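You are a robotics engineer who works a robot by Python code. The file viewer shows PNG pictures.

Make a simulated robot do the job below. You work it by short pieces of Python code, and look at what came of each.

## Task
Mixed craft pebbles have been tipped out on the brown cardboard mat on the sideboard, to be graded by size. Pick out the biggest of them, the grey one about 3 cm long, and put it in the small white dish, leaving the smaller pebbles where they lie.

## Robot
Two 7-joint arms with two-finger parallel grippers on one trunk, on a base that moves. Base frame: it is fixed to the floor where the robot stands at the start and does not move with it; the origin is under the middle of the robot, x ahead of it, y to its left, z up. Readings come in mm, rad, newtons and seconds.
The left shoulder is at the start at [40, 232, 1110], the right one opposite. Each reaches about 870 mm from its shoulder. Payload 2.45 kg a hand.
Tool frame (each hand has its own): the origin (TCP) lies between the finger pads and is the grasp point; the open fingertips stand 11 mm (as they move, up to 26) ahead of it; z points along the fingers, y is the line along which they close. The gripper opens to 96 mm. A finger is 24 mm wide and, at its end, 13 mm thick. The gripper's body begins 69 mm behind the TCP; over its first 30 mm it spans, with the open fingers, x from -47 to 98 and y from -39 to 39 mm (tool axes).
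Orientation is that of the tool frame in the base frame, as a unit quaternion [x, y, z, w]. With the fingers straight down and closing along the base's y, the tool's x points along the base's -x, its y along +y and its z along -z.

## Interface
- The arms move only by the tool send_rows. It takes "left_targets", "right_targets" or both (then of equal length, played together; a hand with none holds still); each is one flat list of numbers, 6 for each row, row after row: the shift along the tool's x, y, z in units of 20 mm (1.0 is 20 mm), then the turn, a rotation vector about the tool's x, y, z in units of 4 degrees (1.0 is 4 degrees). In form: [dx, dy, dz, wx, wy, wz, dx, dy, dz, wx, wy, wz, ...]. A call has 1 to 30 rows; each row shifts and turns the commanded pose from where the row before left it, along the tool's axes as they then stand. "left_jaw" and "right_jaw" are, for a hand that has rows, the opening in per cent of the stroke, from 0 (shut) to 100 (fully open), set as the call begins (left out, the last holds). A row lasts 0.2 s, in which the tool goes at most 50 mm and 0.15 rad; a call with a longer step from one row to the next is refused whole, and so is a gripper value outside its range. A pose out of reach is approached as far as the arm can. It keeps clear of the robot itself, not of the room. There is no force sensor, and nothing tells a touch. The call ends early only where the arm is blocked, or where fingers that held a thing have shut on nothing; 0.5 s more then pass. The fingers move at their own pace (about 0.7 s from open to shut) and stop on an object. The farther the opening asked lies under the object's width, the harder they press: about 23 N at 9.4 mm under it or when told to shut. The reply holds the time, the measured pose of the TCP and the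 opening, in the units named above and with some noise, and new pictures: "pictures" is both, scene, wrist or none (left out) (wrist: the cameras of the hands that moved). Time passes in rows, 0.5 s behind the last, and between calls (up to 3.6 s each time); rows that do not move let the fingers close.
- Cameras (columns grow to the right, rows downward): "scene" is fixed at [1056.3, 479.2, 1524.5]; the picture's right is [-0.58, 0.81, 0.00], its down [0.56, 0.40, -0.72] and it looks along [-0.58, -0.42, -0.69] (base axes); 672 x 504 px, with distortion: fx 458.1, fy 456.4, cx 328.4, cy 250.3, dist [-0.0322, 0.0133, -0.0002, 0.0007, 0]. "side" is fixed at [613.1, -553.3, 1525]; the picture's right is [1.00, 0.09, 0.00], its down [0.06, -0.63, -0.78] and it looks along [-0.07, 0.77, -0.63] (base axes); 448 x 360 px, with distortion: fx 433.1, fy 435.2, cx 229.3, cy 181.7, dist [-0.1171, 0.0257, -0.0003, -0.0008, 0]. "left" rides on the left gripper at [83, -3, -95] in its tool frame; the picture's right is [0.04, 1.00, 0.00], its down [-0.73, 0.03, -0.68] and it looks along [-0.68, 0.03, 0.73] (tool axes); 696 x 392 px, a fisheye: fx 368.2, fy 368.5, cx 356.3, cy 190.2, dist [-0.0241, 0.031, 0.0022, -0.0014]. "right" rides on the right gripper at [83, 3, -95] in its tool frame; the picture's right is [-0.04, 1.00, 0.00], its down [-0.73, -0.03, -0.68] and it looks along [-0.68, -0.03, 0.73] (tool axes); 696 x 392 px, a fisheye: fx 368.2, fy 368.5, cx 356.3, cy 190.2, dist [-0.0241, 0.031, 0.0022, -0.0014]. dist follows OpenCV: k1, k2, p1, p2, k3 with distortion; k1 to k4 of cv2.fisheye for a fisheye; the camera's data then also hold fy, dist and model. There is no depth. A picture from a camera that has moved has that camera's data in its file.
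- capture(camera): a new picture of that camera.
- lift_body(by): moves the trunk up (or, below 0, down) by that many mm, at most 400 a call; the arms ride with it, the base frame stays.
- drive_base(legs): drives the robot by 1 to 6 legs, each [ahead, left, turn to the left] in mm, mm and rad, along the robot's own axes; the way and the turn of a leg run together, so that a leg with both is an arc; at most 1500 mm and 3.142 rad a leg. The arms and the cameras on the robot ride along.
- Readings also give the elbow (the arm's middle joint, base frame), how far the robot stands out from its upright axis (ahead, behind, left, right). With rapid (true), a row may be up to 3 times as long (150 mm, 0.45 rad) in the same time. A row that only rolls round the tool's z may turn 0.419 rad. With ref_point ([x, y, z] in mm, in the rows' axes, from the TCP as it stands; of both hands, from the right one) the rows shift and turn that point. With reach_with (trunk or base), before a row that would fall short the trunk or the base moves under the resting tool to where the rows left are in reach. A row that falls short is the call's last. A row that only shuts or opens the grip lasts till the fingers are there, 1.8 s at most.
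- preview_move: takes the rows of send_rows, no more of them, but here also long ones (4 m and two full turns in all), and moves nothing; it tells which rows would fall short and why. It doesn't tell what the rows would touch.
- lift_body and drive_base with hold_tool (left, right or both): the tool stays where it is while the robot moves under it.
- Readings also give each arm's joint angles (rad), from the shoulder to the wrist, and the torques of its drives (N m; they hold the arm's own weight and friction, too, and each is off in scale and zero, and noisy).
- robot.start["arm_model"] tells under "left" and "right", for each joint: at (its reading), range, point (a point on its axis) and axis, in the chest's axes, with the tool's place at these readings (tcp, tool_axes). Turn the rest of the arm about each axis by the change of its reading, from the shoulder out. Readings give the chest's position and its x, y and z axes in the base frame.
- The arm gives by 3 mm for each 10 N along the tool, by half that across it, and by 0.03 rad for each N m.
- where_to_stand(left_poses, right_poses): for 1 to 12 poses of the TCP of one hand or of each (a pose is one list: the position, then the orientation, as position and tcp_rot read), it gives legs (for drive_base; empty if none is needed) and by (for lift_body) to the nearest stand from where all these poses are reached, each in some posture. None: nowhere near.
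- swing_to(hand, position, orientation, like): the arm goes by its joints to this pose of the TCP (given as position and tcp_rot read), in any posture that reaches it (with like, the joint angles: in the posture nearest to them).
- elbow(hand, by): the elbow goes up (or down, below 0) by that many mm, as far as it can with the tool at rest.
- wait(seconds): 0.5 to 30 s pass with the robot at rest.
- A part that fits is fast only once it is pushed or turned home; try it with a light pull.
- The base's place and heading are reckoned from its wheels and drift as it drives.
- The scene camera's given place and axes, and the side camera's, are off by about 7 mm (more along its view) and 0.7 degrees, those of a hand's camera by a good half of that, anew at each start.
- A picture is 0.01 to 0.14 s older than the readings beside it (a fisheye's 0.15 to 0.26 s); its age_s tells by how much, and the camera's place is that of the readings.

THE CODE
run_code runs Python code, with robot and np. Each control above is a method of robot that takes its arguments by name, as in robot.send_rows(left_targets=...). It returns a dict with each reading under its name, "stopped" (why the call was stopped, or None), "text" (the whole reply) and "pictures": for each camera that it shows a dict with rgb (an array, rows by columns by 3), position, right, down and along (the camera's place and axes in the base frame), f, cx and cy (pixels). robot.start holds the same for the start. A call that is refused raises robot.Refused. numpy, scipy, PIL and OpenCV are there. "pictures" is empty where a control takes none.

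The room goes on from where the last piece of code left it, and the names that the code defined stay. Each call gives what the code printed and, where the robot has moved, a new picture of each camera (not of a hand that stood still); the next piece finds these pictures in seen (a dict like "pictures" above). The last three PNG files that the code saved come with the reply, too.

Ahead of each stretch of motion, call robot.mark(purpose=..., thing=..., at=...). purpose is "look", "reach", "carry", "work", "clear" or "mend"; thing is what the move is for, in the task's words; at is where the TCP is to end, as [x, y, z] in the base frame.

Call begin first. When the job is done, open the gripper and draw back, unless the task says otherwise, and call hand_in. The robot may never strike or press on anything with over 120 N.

Request:
begin()

```text
The code runs in /workdir/runs/start0.
clock: 0.0
left_position: [445.1, 233.5, 1129.0]
left_tcp_rot: [0.0, 1.0, 0.0, -0.001]
left_finger_gap: 96.0
left_joint angles: [1.974, 0.831, -1.285, 1.791, 1.911, -2.011, 1.068]
left_joint torques: [14.42, -1.74, 6.47, -2.18, 0.11, -0.08, -0.01]
left_elbow: [281.0, 466.0, 1196.2]
right_position: [360.6, -126.5, 1171.0]
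right_tcp_rot: [0.001, 1.0, 0.0, -0.001]
right_finger_gap: 96.2
right_joint angles: [2.044, 0.607, -1.162, 1.92, -1.019, 2.009, -1.635]
right_joint torques: [16.76, -0.35, 5.72, -1.53, -0.08, -0.03, -0.03]
right_elbow: [311.8, -404.4, 1233.6]
trunk travel left (down, up): [-279.0, 288.0]
robot x, y, heading: [0.2, -0.2, -0.002]
stands out: [496.0, 311.0, 542.0, 478.0]
chest position: [24.4, 1.8, 1110.2]
chest axes: [[0.9951, -0.0001, -0.0993], [0.0, 1.0, -0.0006], [0.0993, 0.0006, 0.9951]]
at 0 s; pictures: scene, right, left, side
```

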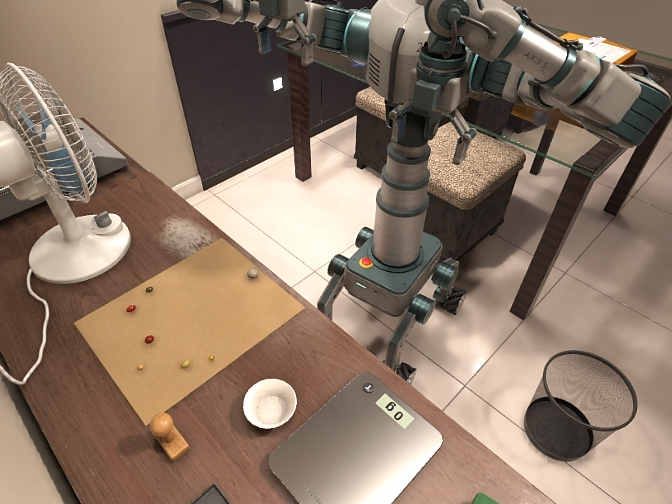

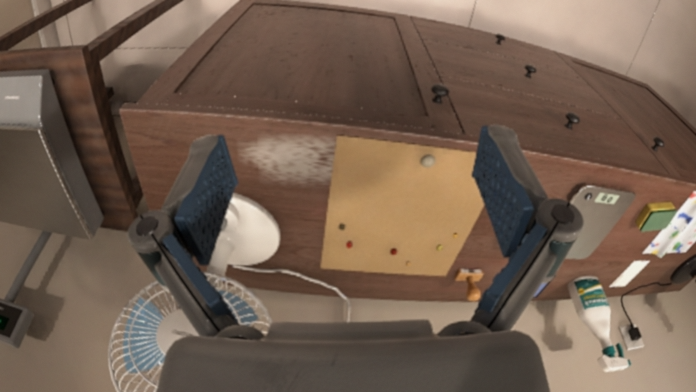

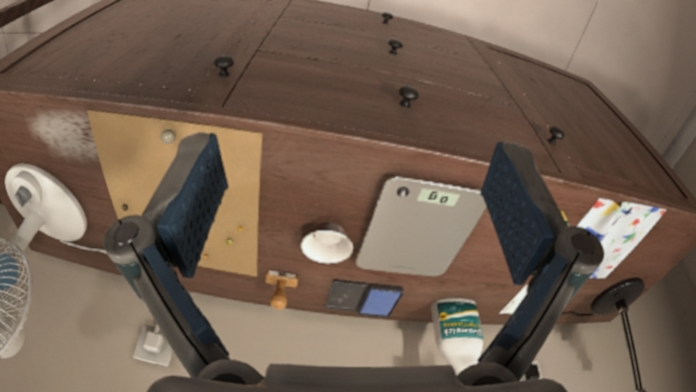

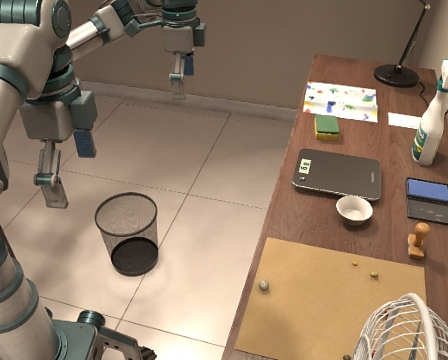

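```python
import cv2
from PIL import Image
from scipy.spatial.transform import Rotation as R
S=robot.start
print(S.keys())
P=S['pictures']
for k,v in P.items():
    print(k,{a:b for a,b in v.items() if a!='rgb'})
def crop(p,u,v,w,h,s,):
    im=Image.fromarray(np.asarray(p['rgb']).astype(np.uint8))
    return im.crop((u-w,v-h,u+w,v+h)).resize((2*w*s,2*h*s),Image.BICUBIC)
def sheet(ims,name,cols=None):
    cols=cols or len(ims)
    w=max(i.width for i in ims);h=max(i.height for i in ims)
    o=Image.new('RGB',(w*cols,h*((len(ims)+cols-1)//cols)))
    for n,i in enumerate(ims): o.paste(i,((n%cols)*w,(n//cols)*h))
    o.save(name)
sheet([crop(P['scene'],252,274,20,20,10),crop(P['side'],264,286,20,20,10),crop(P['right'],428,161,20,20,10),crop(P['left'],169,136,20,20,10)],'a.png',2)
sheet([crop(P['scene'],270,404,40,40,6),crop(P['side'],354,210,40,40,6),crop(P['left'],327,245,40,40,6)],'b.png',3)
crop(P['scene'],200,340,140,120,4).save('c.png')
print(S['arm_model'])
```

```text
dict_keys(['stopped', 'text', 'clock', 'left_position', 'left_tcp_rot', 'left_finger_gap', 'left_joint angles', 'left_joint torques', 'left_elbow', 'right_position', 'right_tcp_rot', 'right_finger_gap', 'right_joint angles', 'right_joint torques', 'right_elbow', 'trunk travel left (down, up)', 'robot x, y, heading', 'stands out', 'chest position', 'chest axes', 'pictures', 'arm_model'])
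scene {'position': array([1056.3,  479.2, 1524.5]), 'right': array([-0.5833,  0.8123,  0.    ]), 'down': array([ 0.5638,  0.4049, -0.7199]), 'along': array([-0.5847, -0.4199, -0.6941]), 'f': 458.1, 'cx': 328.4, 'cy': 250.3, 'fy': 456.4, 'dist': array([-0.0322,  0.0133, -0.0002,  0.0007,  0.    ]), 'model': 'radial', 'age_s': 0.091}
right {'position': array([ 280.8, -122.7, 1265.3]), 'right': array([4.010e-02, 9.992e-01, 3.000e-04]), 'down': array([ 0.7351, -0.0296,  0.6773]), 'along': array([ 0.6767, -0.0269, -0.7358]), 'f': 368.2, 'cx': 356.3, 'cy': 190.2, 'fy': 368.5, 'dist': array([-0.0241,  0.031 ,  0.0022, -0.0014]), 'model': 'fisheye', 'age_s': 0.247}
left {'position': array([ 363.8,  230. , 1225.5]), 'right': array([-0.0409,  0.9992, -0.0011]), 'down': array([0.7331, 0.0307, 0.6794]), 'along': array([ 0.6788,  0.0271, -0.7338]), 'f': 368.2, 'cx': 356.3, 'cy': 190.2, 'fy': 368.5, 'dist': array([-0.0241,  0.031 ,  0.0022, -0.0014]), 'model': 'fisheye', 'age_s': 0.223}
side {'position': array([ 613.1, -553.3, 1525. ]), 'right': array([0.9956, 0.0938, 0.    ]), 'down': array([ 0.0591, -0.6267, -0.777 ]), 'along': array([-0.0729,  0.7736, -0.6295]), 'f': 433.1, 'cx': 229.3, 'cy': 181.7, 'fy': 435.2, 'dist': array([-0.1171,  0.0257, -0.0003, -0.0008,  0.    ]), 'model': 'radial', 'age_s': 0.084}
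{'left': {'at': [1.97344, 0.83008, -1.28439, 1.79036, 1.91148, -2.01114, 1.06797], 'range': [[-1.15192, 2.96706], [-0.40143, 2.56563], [-2.56563, 2.56563], [0.03491, 2.51327], [-2.86234, 2.86234], [-2.00713, 2.00713], [-3.00197, 3.00197]], 'point': [[15.2, 160.7, 1.0], [15.2, 231.7, 1.1], [79.0, 307.6, 28.6], [244.3, 465.2, 109.3], [305.8, 402.5, 168.2], [389.9, 231.7, 269.0], [395.6, 231.7, 214.3]], 'axis': [[0.0001, -1.0, -0.0006], [-0.3957, -0.0006, 0.9184], [-0.6197, -0.7379, -0.2675], [0.5711, -0.1901, -0.7986], [-0.3905, 0.7928, -0.468], [-0.8714, -0.4823, -0.09], [-0.1023, -0.0008, 0.9948]], 'slides': [False, False, False, False, False, False, False], 'tcp': [411.1, 231.8, 63.5], 'tool_axes': [[-0.9948, -0.0004, -0.1023], [-0.0005, 1.0, 0.0007], [0.1023, 0.0008, -0.9948]]}, 'right': {'at': [2.04448, 0.6065, -1.16274, 1.91986, -1.01857, 2.00887, -1.63607], 'range': [[-1.15192, 2.96706], [-0.40143, 2.56563], [-2.56563, 2.56563], [0.03491, 2.51327], [-2.86234, 2.86234], [-2.00713, 2.00713], [-3.00197, 3.00197]], 'point': [[15.3, -162.1, 0.8], [15.3, -233.1, 0.8], [90.4, -291.8, 39.6], [274.2, -405.9, 148.4], [299.6, -322.8, 208.8], [302.9, -128.2, 301.1], [308.6, -128.1, 246.4]], 'axis': [[0.0001, -1.0, -0.0006], [0.4599, 0.0006, -0.888], [0.7296, -0.5702, 0.3775], [-0.623, -0.3266, 0.7108], [0.0155, 0.9034, 0.4286], [-0.9926, 0.0654, -0.102], [0.1023, 0.0007, -0.9948]], 'slides': [False, False, False, False, False, False, False], 'tcp': [324.1, -128.0, 95.6], 'tool_axes': [[-0.9948, 0.0001, -0.1023], [0.0, 1.0, 0.0007], [0.1023, 0.0007, -0.9948]]}}
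at 0 s; pictures: a.png, b.png, c.png
```

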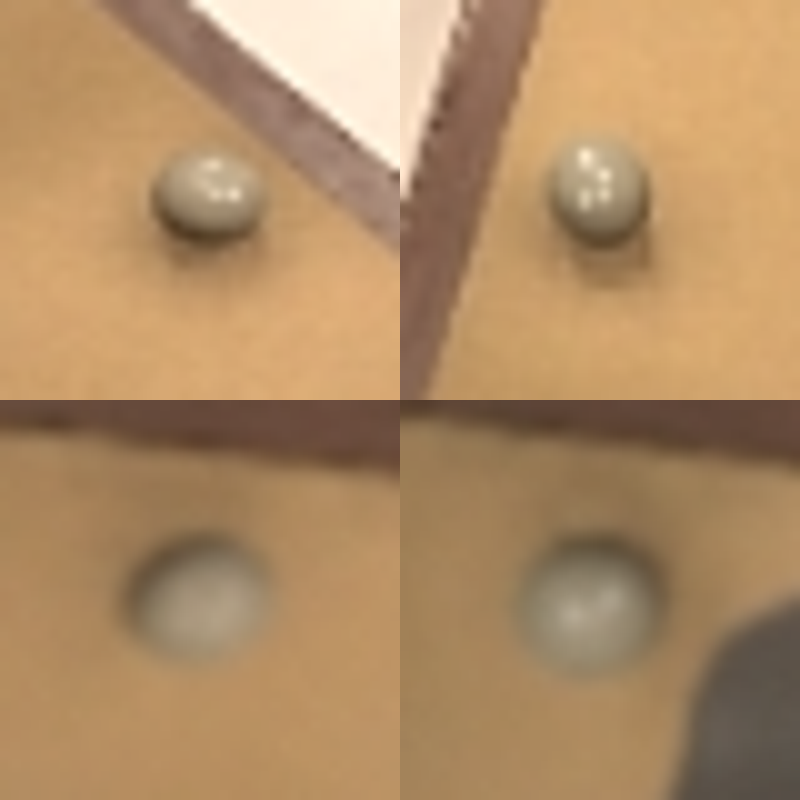

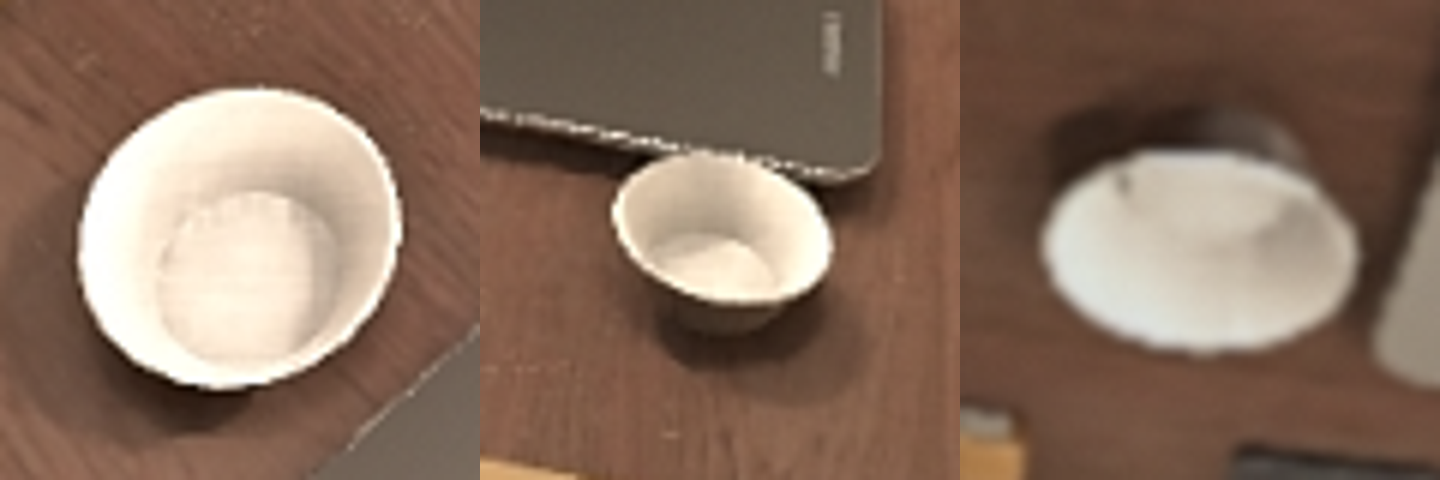

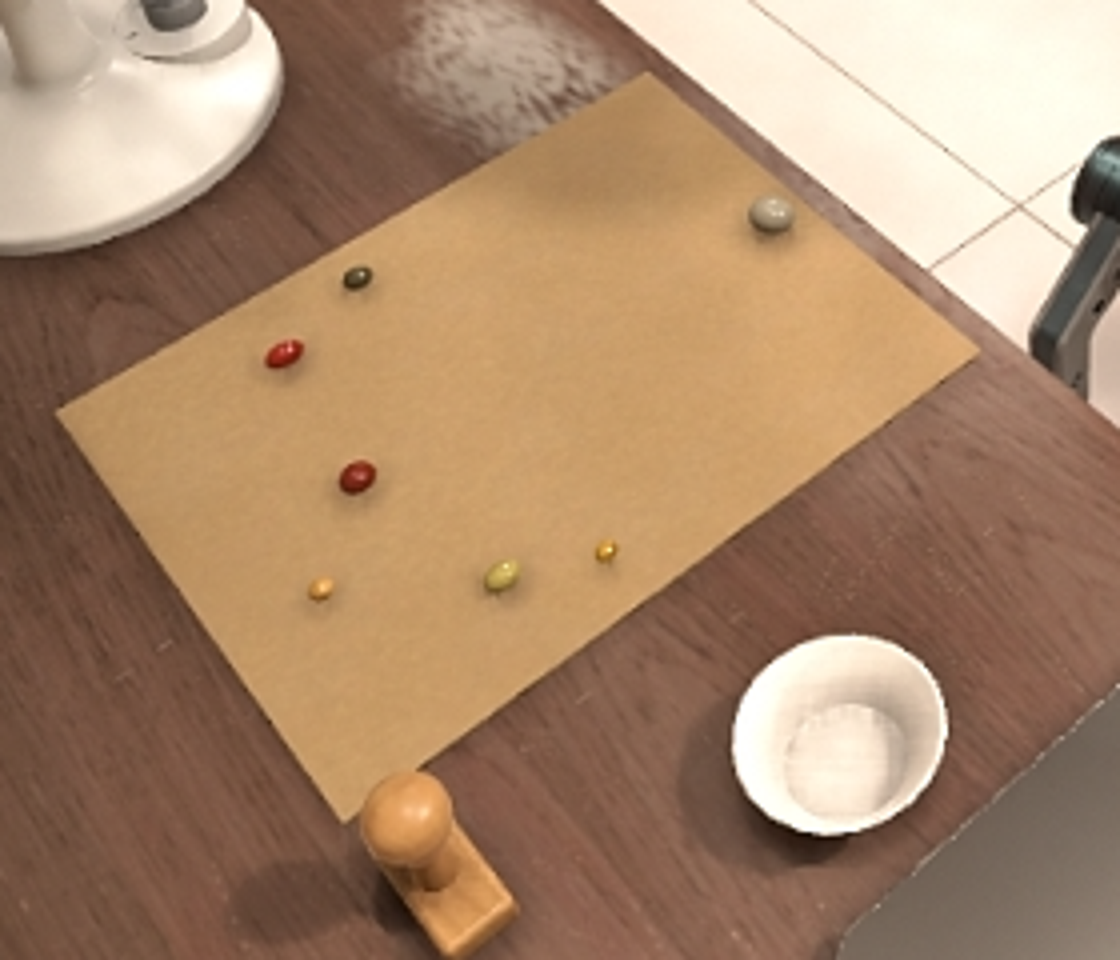

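```python
def K(p): return np.array([[p['f'],0,p['cx']],[0,p['fy'],p['cy']],[0,0,1.]])
def Rc(p): 
    M=np.array([p['right'],p['down'],p['along']]).T
    u,s,vt=np.linalg.svd(M); return u@vt
def ray(p,uv):
    a=np.array(uv,float).reshape(-1,1,2)
    if p['model']=='fisheye': n=cv2.fisheye.undistortPoints(a,K(p),np.array(p['dist'],float))
    else: n=cv2.undistortPoints(a,K(p),np.array(p['dist'],float))
    d=Rc(p)@np.array([*n.ravel(),1]); return d/np.linalg.norm(d)
def proj(p,X):
    X=np.atleast_2d(X).astype(float); c=(X-p['position'])@Rc(p)
    if p['model']=='fisheye': u,_=cv2.fisheye.projectPoints(c.reshape(-1,1,3),np.zeros(3),np.zeros(3),K(p),np.array(p['dist'],float))
    else: u,_=cv2.projectPoints(c.reshape(-1,1,3),np.zeros(3),np.zeros(3),K(p),np.array(p['dist'],float))
    return u.reshape(-1,2)
def tri(obs):
    A=np.zeros((3,3));b=np.zeros(3)
    for p,uv in obs:
        d=ray(p,uv);M=np.eye(3)-np.outer(d,d);A+=M;b+=M@p['position']
    X=np.linalg.solve(A,b)
    return X,[np.round(proj(p,X)[0]-uv,1) for p,uv in obs]
def onz(p,uv,z):
    d=ray(p,uv);return p['position']+d*(z-p['position'][2])/d[2]
np.set_printoptions(precision=2,suppress=True)
pts={'peb':{'scene':(252.4,273.1),'side':(263.6,284.7),'right':(427.3,160.6),'left':(167.8,136.1)},
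'dish':{'scene':(269.6,403.3),'side':(353.8,207.5),'left':(326.7,246.3)},
'c1':{'scene':(222,238),'right':(337,136),'left':(88,111),'side':(235,348)},
'c2':{'scene':(304.5,307),'side':(267,237),'left':(262,133)},
'c3':{'scene':(145.5,425),'side':(424,267),'left':(257,276),'right':(446,276)},
'c4':{'scene':(73.5,322.5),'right':(320,268)},
'green':{'scene':(185,363.5),'side':(374,274),'right':(440,247),'left':(230,240)},
'yel':{'scene':(211,357.3),'side':(355,263),'right':(456,234),'left':(241,227)}}
for n,o in pts.items():
    print(n,*tri([(P[k],v) for k,v in o.items()]))
for k in ['right','left','side']:
    im=Image.fromarray(np.asarray(P[k]['rgb']).astype(np.uint8))
    box={'right':(300,120,500,300),'left':(70,95,370,315),'side':(220,170,448,360)}[k]
    im=im.crop(box);im.resize((im.width*5,im.height*5),Image.BICUBIC).save(k+'.png')
```

```text
peb [627.23 -23.66 836.75] [array([-1. ,  1.3]), array([-1.8,  1.5]), array([3.6, 4.1]), array([-1.9, -2.8])]
dish [829.49 201.51 856.86] [array([-0.9,  0.2]), array([-0.5, -0.2]), array([ 0.3, -0. ])]
c1 [ 582.52 -158.43  829.54] [array([-1.1,  1.2]), array([2.8, 3.9]), array([-1.7, -3. ]), array([-2. ,  0.6])]
c2 [631.38 115.88 832.23] [array([-0.6,  1.1]), array([-1. , -0.6]), array([-0.7,  0.3])]
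c3 [964.18  54.87 825.89] [array([-1.1,  1.3]), array([-1.6,  2. ]), array([-1.3, -3.2]), array([2.6, 4.2])]
c4 [ 910.89 -225.4   819.69] [array([1. , 0.5]), array([-0.7,  0.7])]
green [851.65  24.44 830.16] [array([-0.3,  1.5]), array([-1.8,  2.2]), array([2.6, 4.6]), array([-1.6, -2.7])]
yel [815.9   51.65 829.17] [array([-0.2,  1.6]), array([-1.9,  2.2]), array([2.8, 4.9]), array([-1.8, -2.9])]
at 0 s; pictures: right.png, left.png, side.png
```

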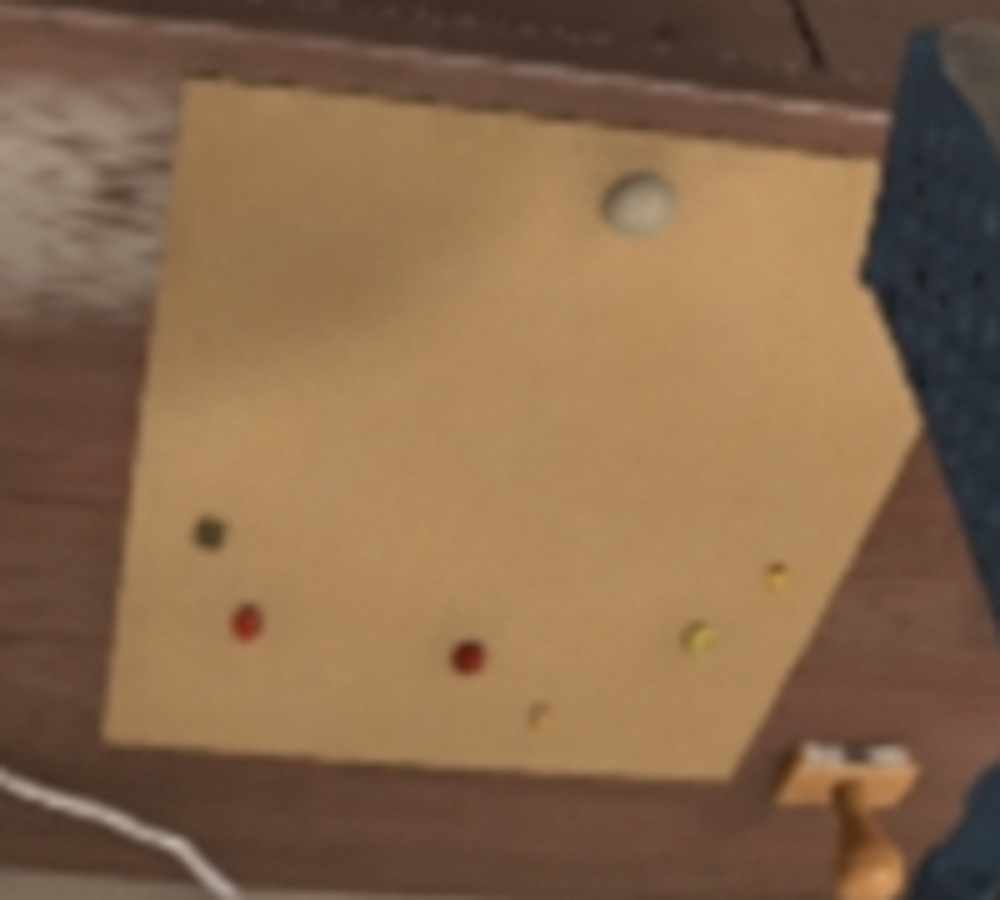

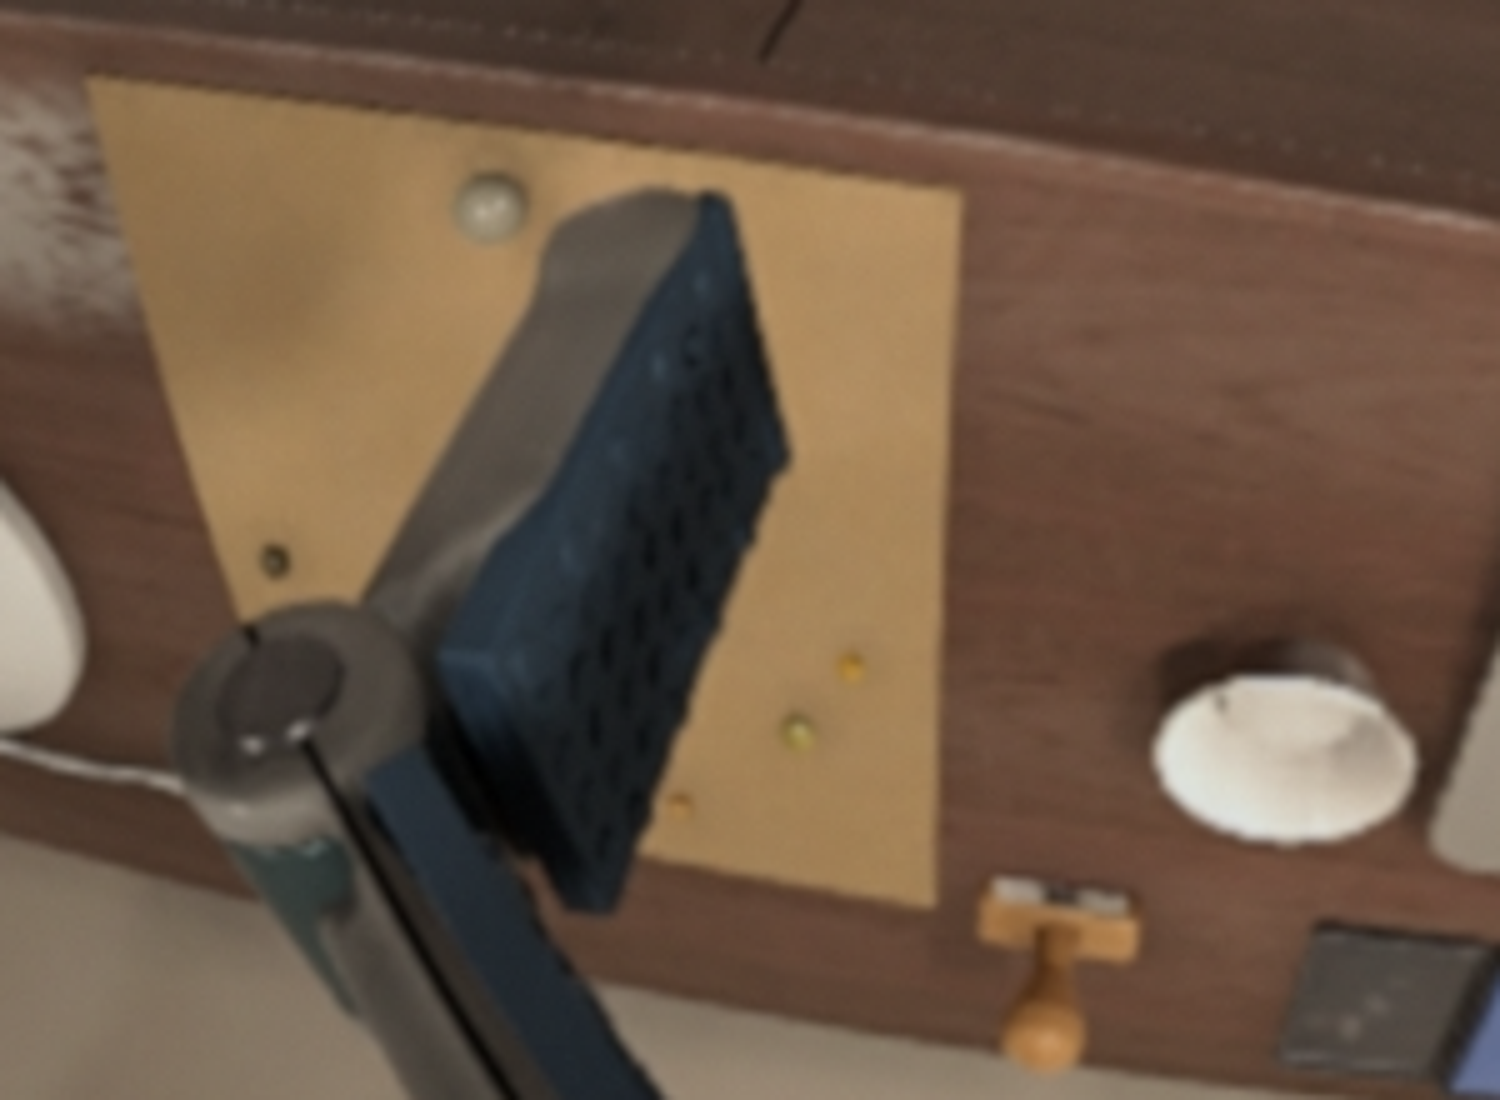

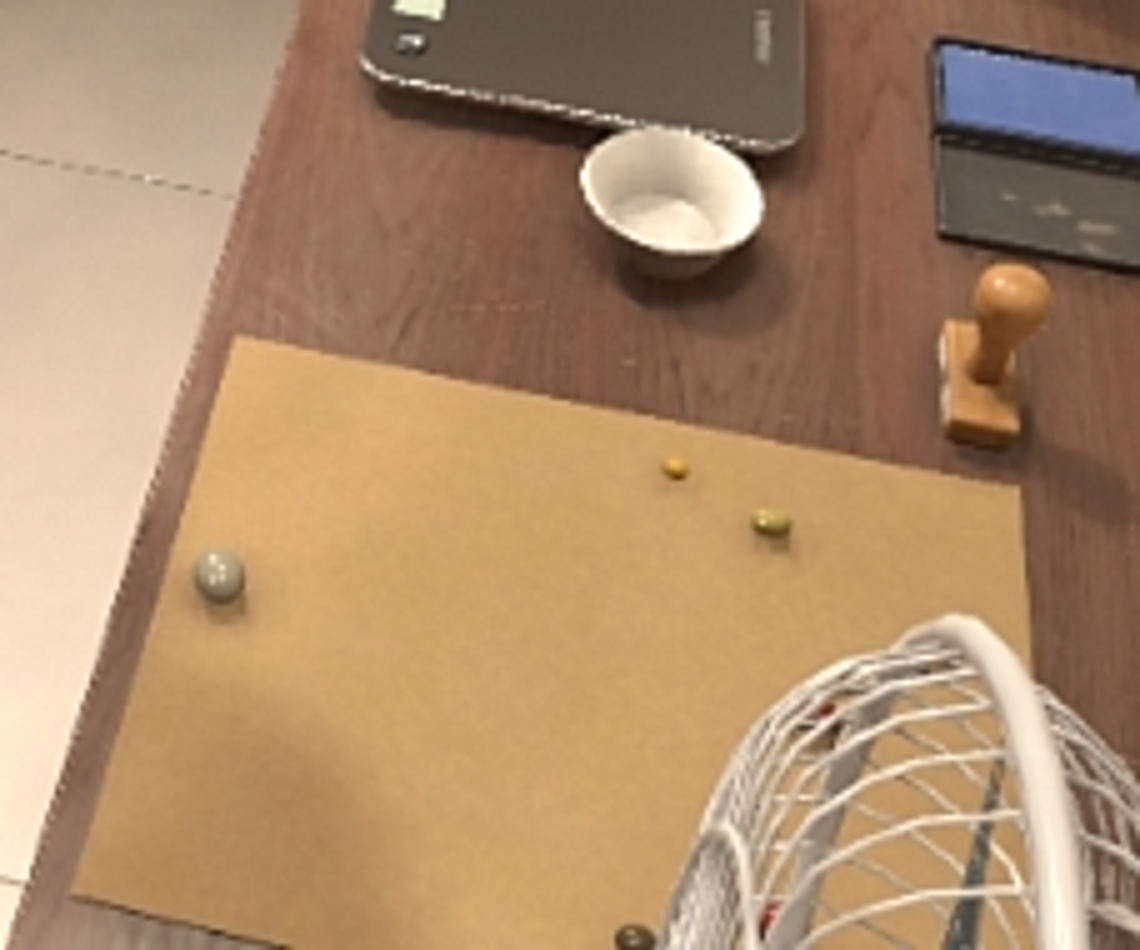

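```python
from scipy.optimize import least_squares
def z2(o,s,u,v): return (o[0]+u/s-.5,o[1]+v/s-.5)
sc=lambda u,v:z2((60,220),4,u,v); rt=lambda u,v:z2((300,120),5,u,v); lf=lambda u,v:z2((70,95),5,u,v); sd=lambda u,v:z2((220,170),5,u,v)
pts={'peb':{'scene':(252.4,273.1),'side':(263.6,284.7),'right':(427.3,160.6),'left':(167.8,136.1)},
'c1':{'scene':sc(647,71),'right':rt(185,81),'left':lf(88,76),'side':sd(73,893)},
'c2':{'scene':sc(980,351),'side':sd(236,336),'left':lf(962,192)},
'c3':{'scene':sc(344,823),'side':sd(1021,487),'left':lf(936,907),'right':rt(731,780)},
'c4':{'scene':sc(55,412),'right':rt(104,741)},
'green':{'scene':sc(502,576),'side':sd(771,522),'right':rt(697,638),'left':lf(798,732)},
'yel':{'scene':sc(606,551),'side':sd(676,468),'right':rt(777,576),'left':lf(851,667)},
'or':{'scene':sc(320.5,589),'right':rt(541,717),'left':lf(679,805)},
'dk':{'scene':sc(357.5,277.5),'right':rt(210,534),'left':lf(275,561),'side':sd(635,939)},
'r1':{'scene':sc(284.5,354),'right':rt(246,622)},
'r2':{'scene':sc(357.5,477),'right':rt(468,658)},
'knob':{'scene':sc(407,818),'side':sd(1013,302),'left':lf(1044,1034)}}
cams={k:(P[k],k) for k in P}
def adj(p,d):
    q=dict(p);M=Rc(p);q['position']=p['position']+M@d[:3];M=M@R.from_rotvec(d[3:]).as_matrix()
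    q['right'],q['down'],q['along']=M.T;return q
hts={'c1':(0,.2),'c2':(0,.2),'c3':(0,.2),'c4':(0,.2),'green':(5.5,1.2),'yel':(4,1.2),'or':(4,1.2),'dk':(5,1.2),'r1':(5.5,1.2),'r2':(6,1.2)}
def BA():
    mounts=['scene','side','left','right'];names=list(pts)
    x0=np.concatenate([np.zeros(24),[827]]+[tri([(cams[k][0],v) for k,v in pts[n].items()])[0] for n in names])
    def un(x): return {k:adj(p,x[6*mounts.index(m):6*mounts.index(m)+6]) for k,(p,m) in cams.items()}
    def f(x):
        C=un(x);r=[]
        for i,m in enumerate(mounts):
            s=1 if i<2 else .55
            r+=list(x[6*i:6*i+3]/(np.array([4,4,6])*s))+list(x[6*i+3:6*i+6]/(np.radians(.45)*s))
        for j,n in enumerate(names):
            X=x[25+3*j:28+3*j]
            for k,uv in pts[n].items(): r+=list((proj(C[k],X)[0]-uv)/.45)
            if n in hts: r.append((X[2]-x[24]-hts[n][0])/hts[n][1])
        return np.array(r)
    s=least_squares(f,x0,x_scale='jac');cov=np.linalg.inv(s.jac.T@s.jac);sg=np.sqrt(np.diag(cov))
    print('cost',s.cost,len(s.fun)-len(x0),'mat z',s.x[24],sg[24])
    for i,m in enumerate(mounts): print(m,s.x[6*i:6*i+3],np.degrees(s.x[6*i+3:6*i+6]))
    X={n:s.x[25+3*j:28+3*j] for j,n in enumerate(names)}
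    for j,n in enumerate(names): print(n,X[n],sg[25+3*j:28+3*j])
    return un(s.x),X,s.x[24],{m:s.x[6*i:6*i+6] for i,m in enumerate(mounts)}
C,X,zm,D=BA()
# dish rim
b1=lambda u,v:z2((230,364),6,u,v); b2=lambda u,v:z2((314,170),6,u-480,v); b3=lambda u,v:z2((287,205),6,u-960,v)
rim={'scene':[b1(*a) for a in [(258,86),(403,215),(225,391),(78,258),(130,140),(360,122),(350,338),(118,350)]],
'side':[b2(*a) for a in [(611,212),(700,151),(834,246),(745,305)]],
'left':[b3(*a) for a in [(1042,245),(1190,149),(1359,257),(1205,353)]]}
def fitc(rim,x0):
    def f(x): return [np.linalg.norm(onz(C[k],uv,x[2])[:2]-x[:2])-x[3] for k in rim for uv in rim[k]]
    s=least_squares(f,x0);return s.x,s.fun
print(fitc(rim,[829,201,857,40]))
bot={'scene':[b1(*a) for a in [(250,190),(157,285),(337,275),(185,218)]],'side':[b2(*a) for a in [(708,232),(660,247),(760,252),(776,280)]],'left':[b3(*a) for a in [(1215,243),(1150,220),(1280,215)]]}
print(fitc(bot,[829,201,830,25]))
def ori(yaw,tilt=0):
    return R.from_euler('z',yaw,degrees=True)*R.from_euler('y',-tilt,degrees=True)*R.from_quat([0,1,0,0])
for y2,t2 in [(0,0),(-30,0),(-60,0),(0,15)]:
    print(y2,t2,robot.where_to_stand(left_poses=[[627,-24,855,*ori(-60).as_quat()],[627,-24,950,*ori(-60).as_quat()],[829,201,930,*ori(y2,t2).as_quat()],[829,201,858,*ori(y2,t2).as_quat()]])['text'])
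```

```text
cost 12.005360511133382 51 mat z 822.0178878313219 3.2417308488284857
scene [-0.96  0.93  2.07] [-0.55 -0.11  0.15]
side [ 1.18  1.44 -1.44] [-0.31 -0.08 -0.09]
left [-0.72 -1.39  4.18] [0.33 0.04 0.11]
right [ 1.3   1.33 -6.18] [-0.48  0.3   0.12]
peb [631.34 -22.39 830.61] [2.3  1.93 3.21]
c1 [ 585.46 -159.89  822.06] [2.22 2.2  3.24]
c2 [633.43 115.18 822.  ] [2.33 1.9  3.24]
c3 [968.75  56.16 822.03] [3.55 2.26 3.25]
c4 [ 919.59 -219.75  822.02] [3.55 2.85 3.25]
green [856.22  24.89 826.94] [3.06 2.12 3.24]
yel [820.47  51.94 825.99] [2.92 2.07 3.24]
or [906.76 -35.51 825.62] [3.32 2.28 3.31]
dk [ 781.7  -164.94  827.28] [2.83 2.34 3.27]
r1 [ 834.33 -154.68  827.01] [3.15 2.48 3.32]
r2 [860.16 -67.77 827.86] [3.17 2.32 3.3 ]
knob [961.2  108.36 880.58] [3.42 2.21 3.04]
(array([832.35, 200.85, 849.65,  42.99]), array([-0.42, -0.37,  0.22, -0.63, -1.53,  0.29, -0.73,  0.1 ,  0.13,
        0.74, -0.22,  0.62,  0.55,  0.97, -0.91,  1.2 ]))
(array([832.83, 200.38, 824.43,  24.28]), array([ 0.9 , -0.24, -0.1 ,  0.63,  0.1 , -0.72,  1.02,  0.75,  0.5 ,
       -2.06, -0.77]))
0 0 legs: [[225.0, 0.0, 0.0], [0.0, 0.0, -0.262]]
by: 0.0
-30 0 legs: [[225.0, 0.0, 0.0], [0.0, 0.0, -0.262]]
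by: 0.0
-60 0 legs: [[225.0, 0.0, 0.0], [0.0, 0.0, -0.262]]
by: 0.0
0 15 legs: [[225.0, 0.0, 0.0]]
by: 0.0
at 0 s; pictures: scene, side
```

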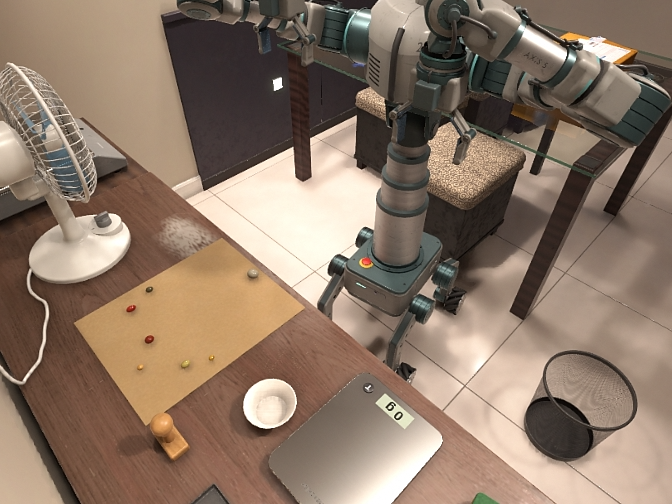

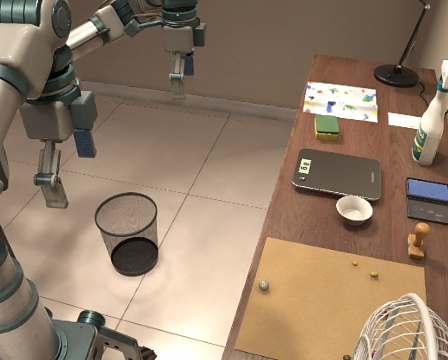

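```python
print('wheel FL',tri([(C['scene'],(406,372)),(C['side'],(147,354))]), onz(C['scene'],(406,372),60), 'RL',onz(C['scene'],(453,301),50))
print('edge',[onz(C['scene'],uv,821) for uv in [(150,173),(310,302),(550,503)]])
print('knob',tri([(C['right'],(440,91)),(C['left'],(223,63))]))
print('bottom edge',[onz(C['right'],uv,0) for uv in [(410,14),(565,57),(330,3)]],[onz(C['right'],uv,60) for uv in [(410,14),(565,57),(330,3)]])
print('fan base',onz(C['scene'],(80,247),835))
print('fan hub',tri([(C['right'],(183,338)),(C['scene'],(45,135))]))
AM=S['arm_model']['left']
def fk(q,ch,ax):
    T=np.eye(4)
    for a,p,q0,qq in zip(AM['axis'],AM['point'],AM['at'],q):
        a=np.array(a)/np.linalg.norm(a);M=R.from_rotvec(a*(qq-q0)).as_matrix();t=np.eye(4);t[:3,:3]=M;t[:3,3]=np.array(p)-M@p;T=T@t
    A=np.array(ax).T
    return ch+A@(T[:3,:3]@AM['tcp']+T[:3,3]),A@T[:3,:3]@np.array(AM['tool_axes']).T
ch=np.array(S['chest position']);ax=S['chest axes'];q0=np.array(S['left_joint angles'])
print(fk(q0,ch,ax))
lo,hi=np.array(AM['range']).T
def ik(p,o,q0,ch):
    q0=np.clip(q0,lo+.01,hi-.01)
    def f(q):
        a,b=fk(q,ch,ax);return np.r_[a-p,300*(R.from_matrix(b)*o.inv()).as_rotvec(),.5*(q-q0)]
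    s=least_squares(f,q0,bounds=(lo,hi));return s.x,np.linalg.norm(s.fun[:6])
for d in (150,170,190):
    q,e=ik(np.array([631,-22,850]),ori(-60),q0,ch+[d,0,0]);print(d,q,e)
    for y,t in [(0,0),(0,10),(0,15),(-40,0)]:
        print('  ',y,t,*ik(np.array([832,201,855]),ori(y,t),q,ch+[d,0,0]))
# pebble outline
def outline(p,c,rad,n=36,show=None):
    im=np.asarray(p['rgb']).astype(np.float32)
    from scipy.ndimage import map_coordinates as mc
    g=im[...,2]-im[...,0]*np.median([im[int(c[1]+1.6*rad*np.sin(a)),int(c[0]+1.6*rad*np.cos(a)),2]/im[int(c[1]+1.6*rad*np.sin(a)),int(c[0]+1.6*rad*np.cos(a)),0] for a in np.arange(0,6.28,.3)])
    return g
o=lambda c,off,L:[(c[0]-20+(u-off[0])/10-.5,c[1]-20+(v-off[1])/10-.5) for u,v in L]
sil={'scene':o((252,274),(0,0),[(151,198),(207,149),(266,200),(208,247),(168,165),(168,232),(250,233),(249,163)]),
'side':o((264,286),(400,0),[(551,188),(597,134),(651,195),(604,248),(565,227),(638,232),(636,153),(563,150)]),
'right':o((428,161),(0,400),[(124,605),(205,533),(274,598),(195,666),(148,555),(255,552),(250,646),(142,646)]),
'left':o((169,136),(400,400),[(520,608),(594,533),(666,603),(590,678),(541,555),(645,553),(643,657),(540,657)])}
def ellres(p,uvs,c,abc,yaw):
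    M=np.diag(1/np.array(abc))@R.from_euler('z',yaw,degrees=True).as_matrix().T;r=[]
    for uv in uvs:
        d=M@ray(p,uv);d/=np.linalg.norm(d);w=M@(p['position']-c);r.append((np.linalg.norm(np.cross(w,d))-1)*12)
    return r
def f(x):
    r=[]
    for i,k in enumerate(sil): r+=ellres(C[k],sil[k],X['peb']+x[4+3*i:7+3*i],x[:3],x[3])
    return np.r_[r,x[4:]*.3]
s=least_squares(f,np.r_[15,11,10,120,np.zeros(12)]);print(s.x[:4],s.cost)
```

```text
wheel FL (array([235.  , 200.74,  98.03]), [array([-3.4,  2.6]), array([-3.2, -2.7])]) [196.66 198.01  60.  ] RL [-212.98  193.69   50.  ]
edge [array([ 514.12, -498.82,  821.  ]), array([616.54, 115.31, 821.  ]), array([710.65, 610.69, 821.  ])]
knob (array([589.05,  22.47, 681.27]), [array([-0.,  0.]), array([ 0., -0.])])
bottom edge [array([635.37,  59.32,   0.  ]), array([769.03, 708.4 ,   0.  ]), array([ 587.07, -216.03,    0.  ])] [array([618.48,  50.8 ,  60.  ]), array([745.83, 669.22,  60.  ]), array([ 572.46, -211.56,   60.  ])]
fan base [ 795.64 -379.09  835.  ]
fan hub (array([ 750.45, -397.6 , 1078.59]), [array([-1.7,  2.4]), array([1.8, 2.1])])
(array([ 439.76,  233.94, 1132.42]), array([[-1., -0.,  0.],
       [-0.,  1.,  0.],
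       [-0.,  0., -1.]]))
150 [ 1.57  0.22 -1.6   1.56  1.47 -1.52  0.29] 0.0014202751071878345
   0 0 [ 1.58  0.26 -1.55  0.65  1.52 -1.51  0.39] 0.0033428459257446945
   0 10 [ 1.57  0.42 -1.55  0.99  1.41 -1.36  0.58] 0.0007112641430425788
   0 15 [ 1.56  0.48 -1.55  1.12  1.34 -1.3   0.66] 0.00044847779529444225
   -40 0 [ 1.59  0.26 -1.55  0.65  1.52 -1.51 -0.31] 0.004835890053703075
170 [ 1.56  0.24 -1.6   1.64  1.47 -1.53  0.36] 0.001242226097755973
   0 0 [ 1.58  0.36 -1.54  0.86  1.51 -1.51  0.5 ] 0.0017712949804928925
   0 10 [ 1.57  0.49 -1.55  1.13  1.39 -1.37  0.66] 0.000473631450302305
   0 15 [ 1.55  0.54 -1.54  1.24  1.31 -1.32  0.73] 0.00044448347072165715
   -40 0 [ 1.58  0.36 -1.55  0.86  1.52 -1.51 -0.2 ] 0.002843471850510952
190 [ 1.56  0.25 -1.6   1.71  1.46 -1.53  0.42] 0.001104985583553455
   0 0 [ 1.57  0.44 -1.54  1.03  1.5  -1.52  0.59] 0.0011607377747976403
   0 10 [ 1.56  0.54 -1.54  1.26  1.38 -1.39  0.73] 0.00036288349713635144
   0 15 [ 1.55  0.59 -1.54  1.36  1.29 -1.33  0.79] 0.00046613435017653273
   -40 0 [ 1.58  0.44 -1.55  1.03  1.51 -1.51 -0.11] 0.0020707452170798013
[ 11.67  10.13   9.76 110.11] 1.0781997851352076
at 0 s; pictures: none, as the robot has not moved
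```

```python
robot.mark(purpose="reach",thing="biggest grey pebble",at=[631,-22,850])
r=robot.drive_base(legs=[[150,0,-0.17]])
print(r['text'])
```

```text
clock: 2.0
left_position: [628.3, 144.5, 1129.9]
left_tcp_rot: [0.083, 0.997, -0.001, 0.0]
left_finger_gap: 96.0
left_joint angles: [1.972, 0.831, -1.285, 1.791, 1.913, -2.011, 1.068]
left_joint torques: [13.87, -1.39, 6.11, -1.96, 0.04, 0.07, -0.01]
left_elbow: [504.1, 402.7, 1195.6]
right_position: [487.3, -195.6, 1171.1]
right_tcp_rot: [0.083, 0.997, -0.001, -0.001]
right_finger_gap: 96.2
right_joint angles: [2.044, 0.606, -1.162, 1.92, -1.019, 2.009, -1.637]
right_joint torques: [16.11, -0.58, 5.74, -1.69, -0.07, -0.06, -0.11]
right_elbow: [393.6, -465.8, 1230.1]
trunk travel left (down, up): [-279.0, 288.0]
robot x, y, heading: [152.1, -13.5, -0.169]
stands out: [495.0, 310.0, 542.0, 478.0]
chest position: [176.4, -15.2, 1110.9]
chest axes: [[0.9815, -0.164, -0.0987], [0.1647, 0.9863, -0.0007], [0.0975, -0.0155, 0.9951]]
at 2 s; pictures: scene, right, left, side
```

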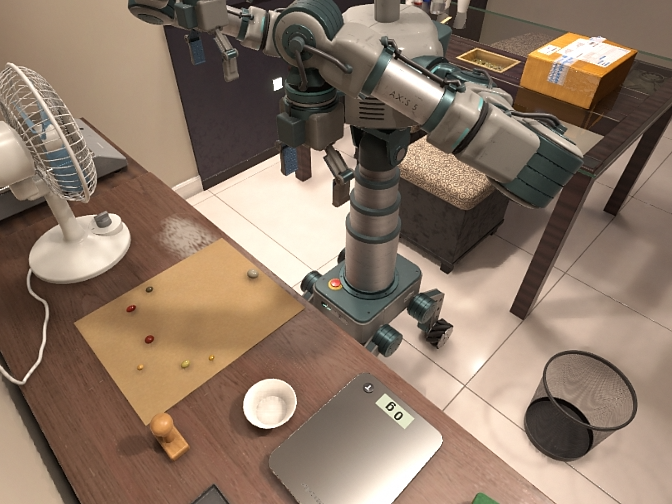

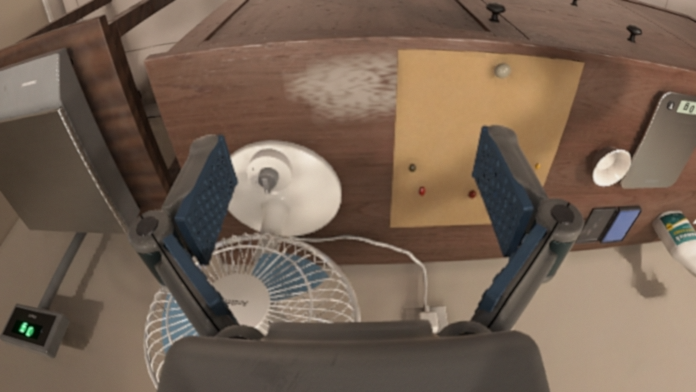

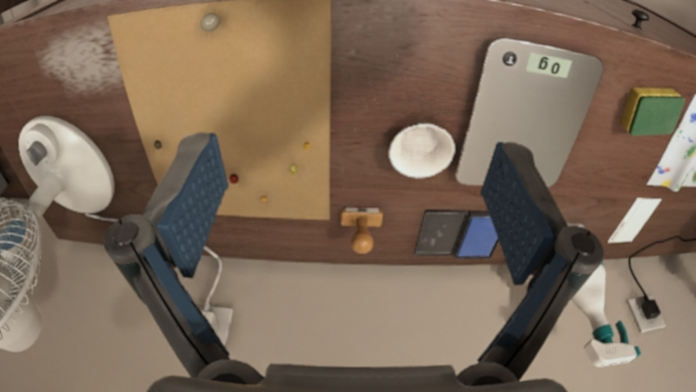

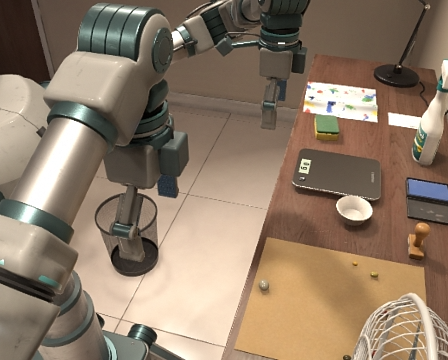

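```python
P1=dict(seen);cur=r
cams['left1']=(P1['left'],'left');cams['right1']=(P1['right'],'right')
for k,box,s in [('left',(95,0,395,260),4),('right',(380,35,640,240),5)]:
    im=Image.fromarray(np.asarray(P1[k]['rgb']).astype(np.uint8)).crop(box);im.resize((im.width*s,im.height*s),Image.BICUBIC).save(k+'.png')
    c=adj(P1[k],D[k]);print(k,{n:proj(c,X[n])[0] for n in X})
sheet([crop(P1['left'],210,22,20,20,10),crop(P1['right'],502,70,20,20,10),crop(P1['left'],422,151,40,40,5),crop(P1['right'],611,167,40,40,5)],'a.png',2)
```

```text
left {'peb': array([208.34,  23.39]), 'c1': array([106.84,  17.34]), 'c2': array([329.23,  -0.78]), 'c3': array([327.81, 220.13]), 'c4': array([167.48, 211.93]), 'green': array([291.43, 169.66]), 'yel': array([304.87, 146.39]), 'or': array([261.67, 198.86]), 'dk': array([156.78, 144.98]), 'r1': array([176.45, 171.74]), 'r2': array([232.09, 178.96]), 'knob': array([360.11, 243.  ])}
right {'peb': array([501.69,  70.74]), 'c1': array([397.65,  50.06]), 'c2': array([583.88,  62.26]), 'c3': array([527.96, 221.24]), 'c4': array([389.52, 226.66]), 'green': array([520.84, 184.12]), 'yel': array([536.94, 166.2 ]), 'or': array([487.23, 208.54]), 'dk': array([411.88, 167.69]), 'r1': array([421.02, 190.45]), 'r2': array([471.22, 193.99]), 'knob': array([561.86, 236.77])}
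at 2 s; pictures: left.png, right.png, a.png
```

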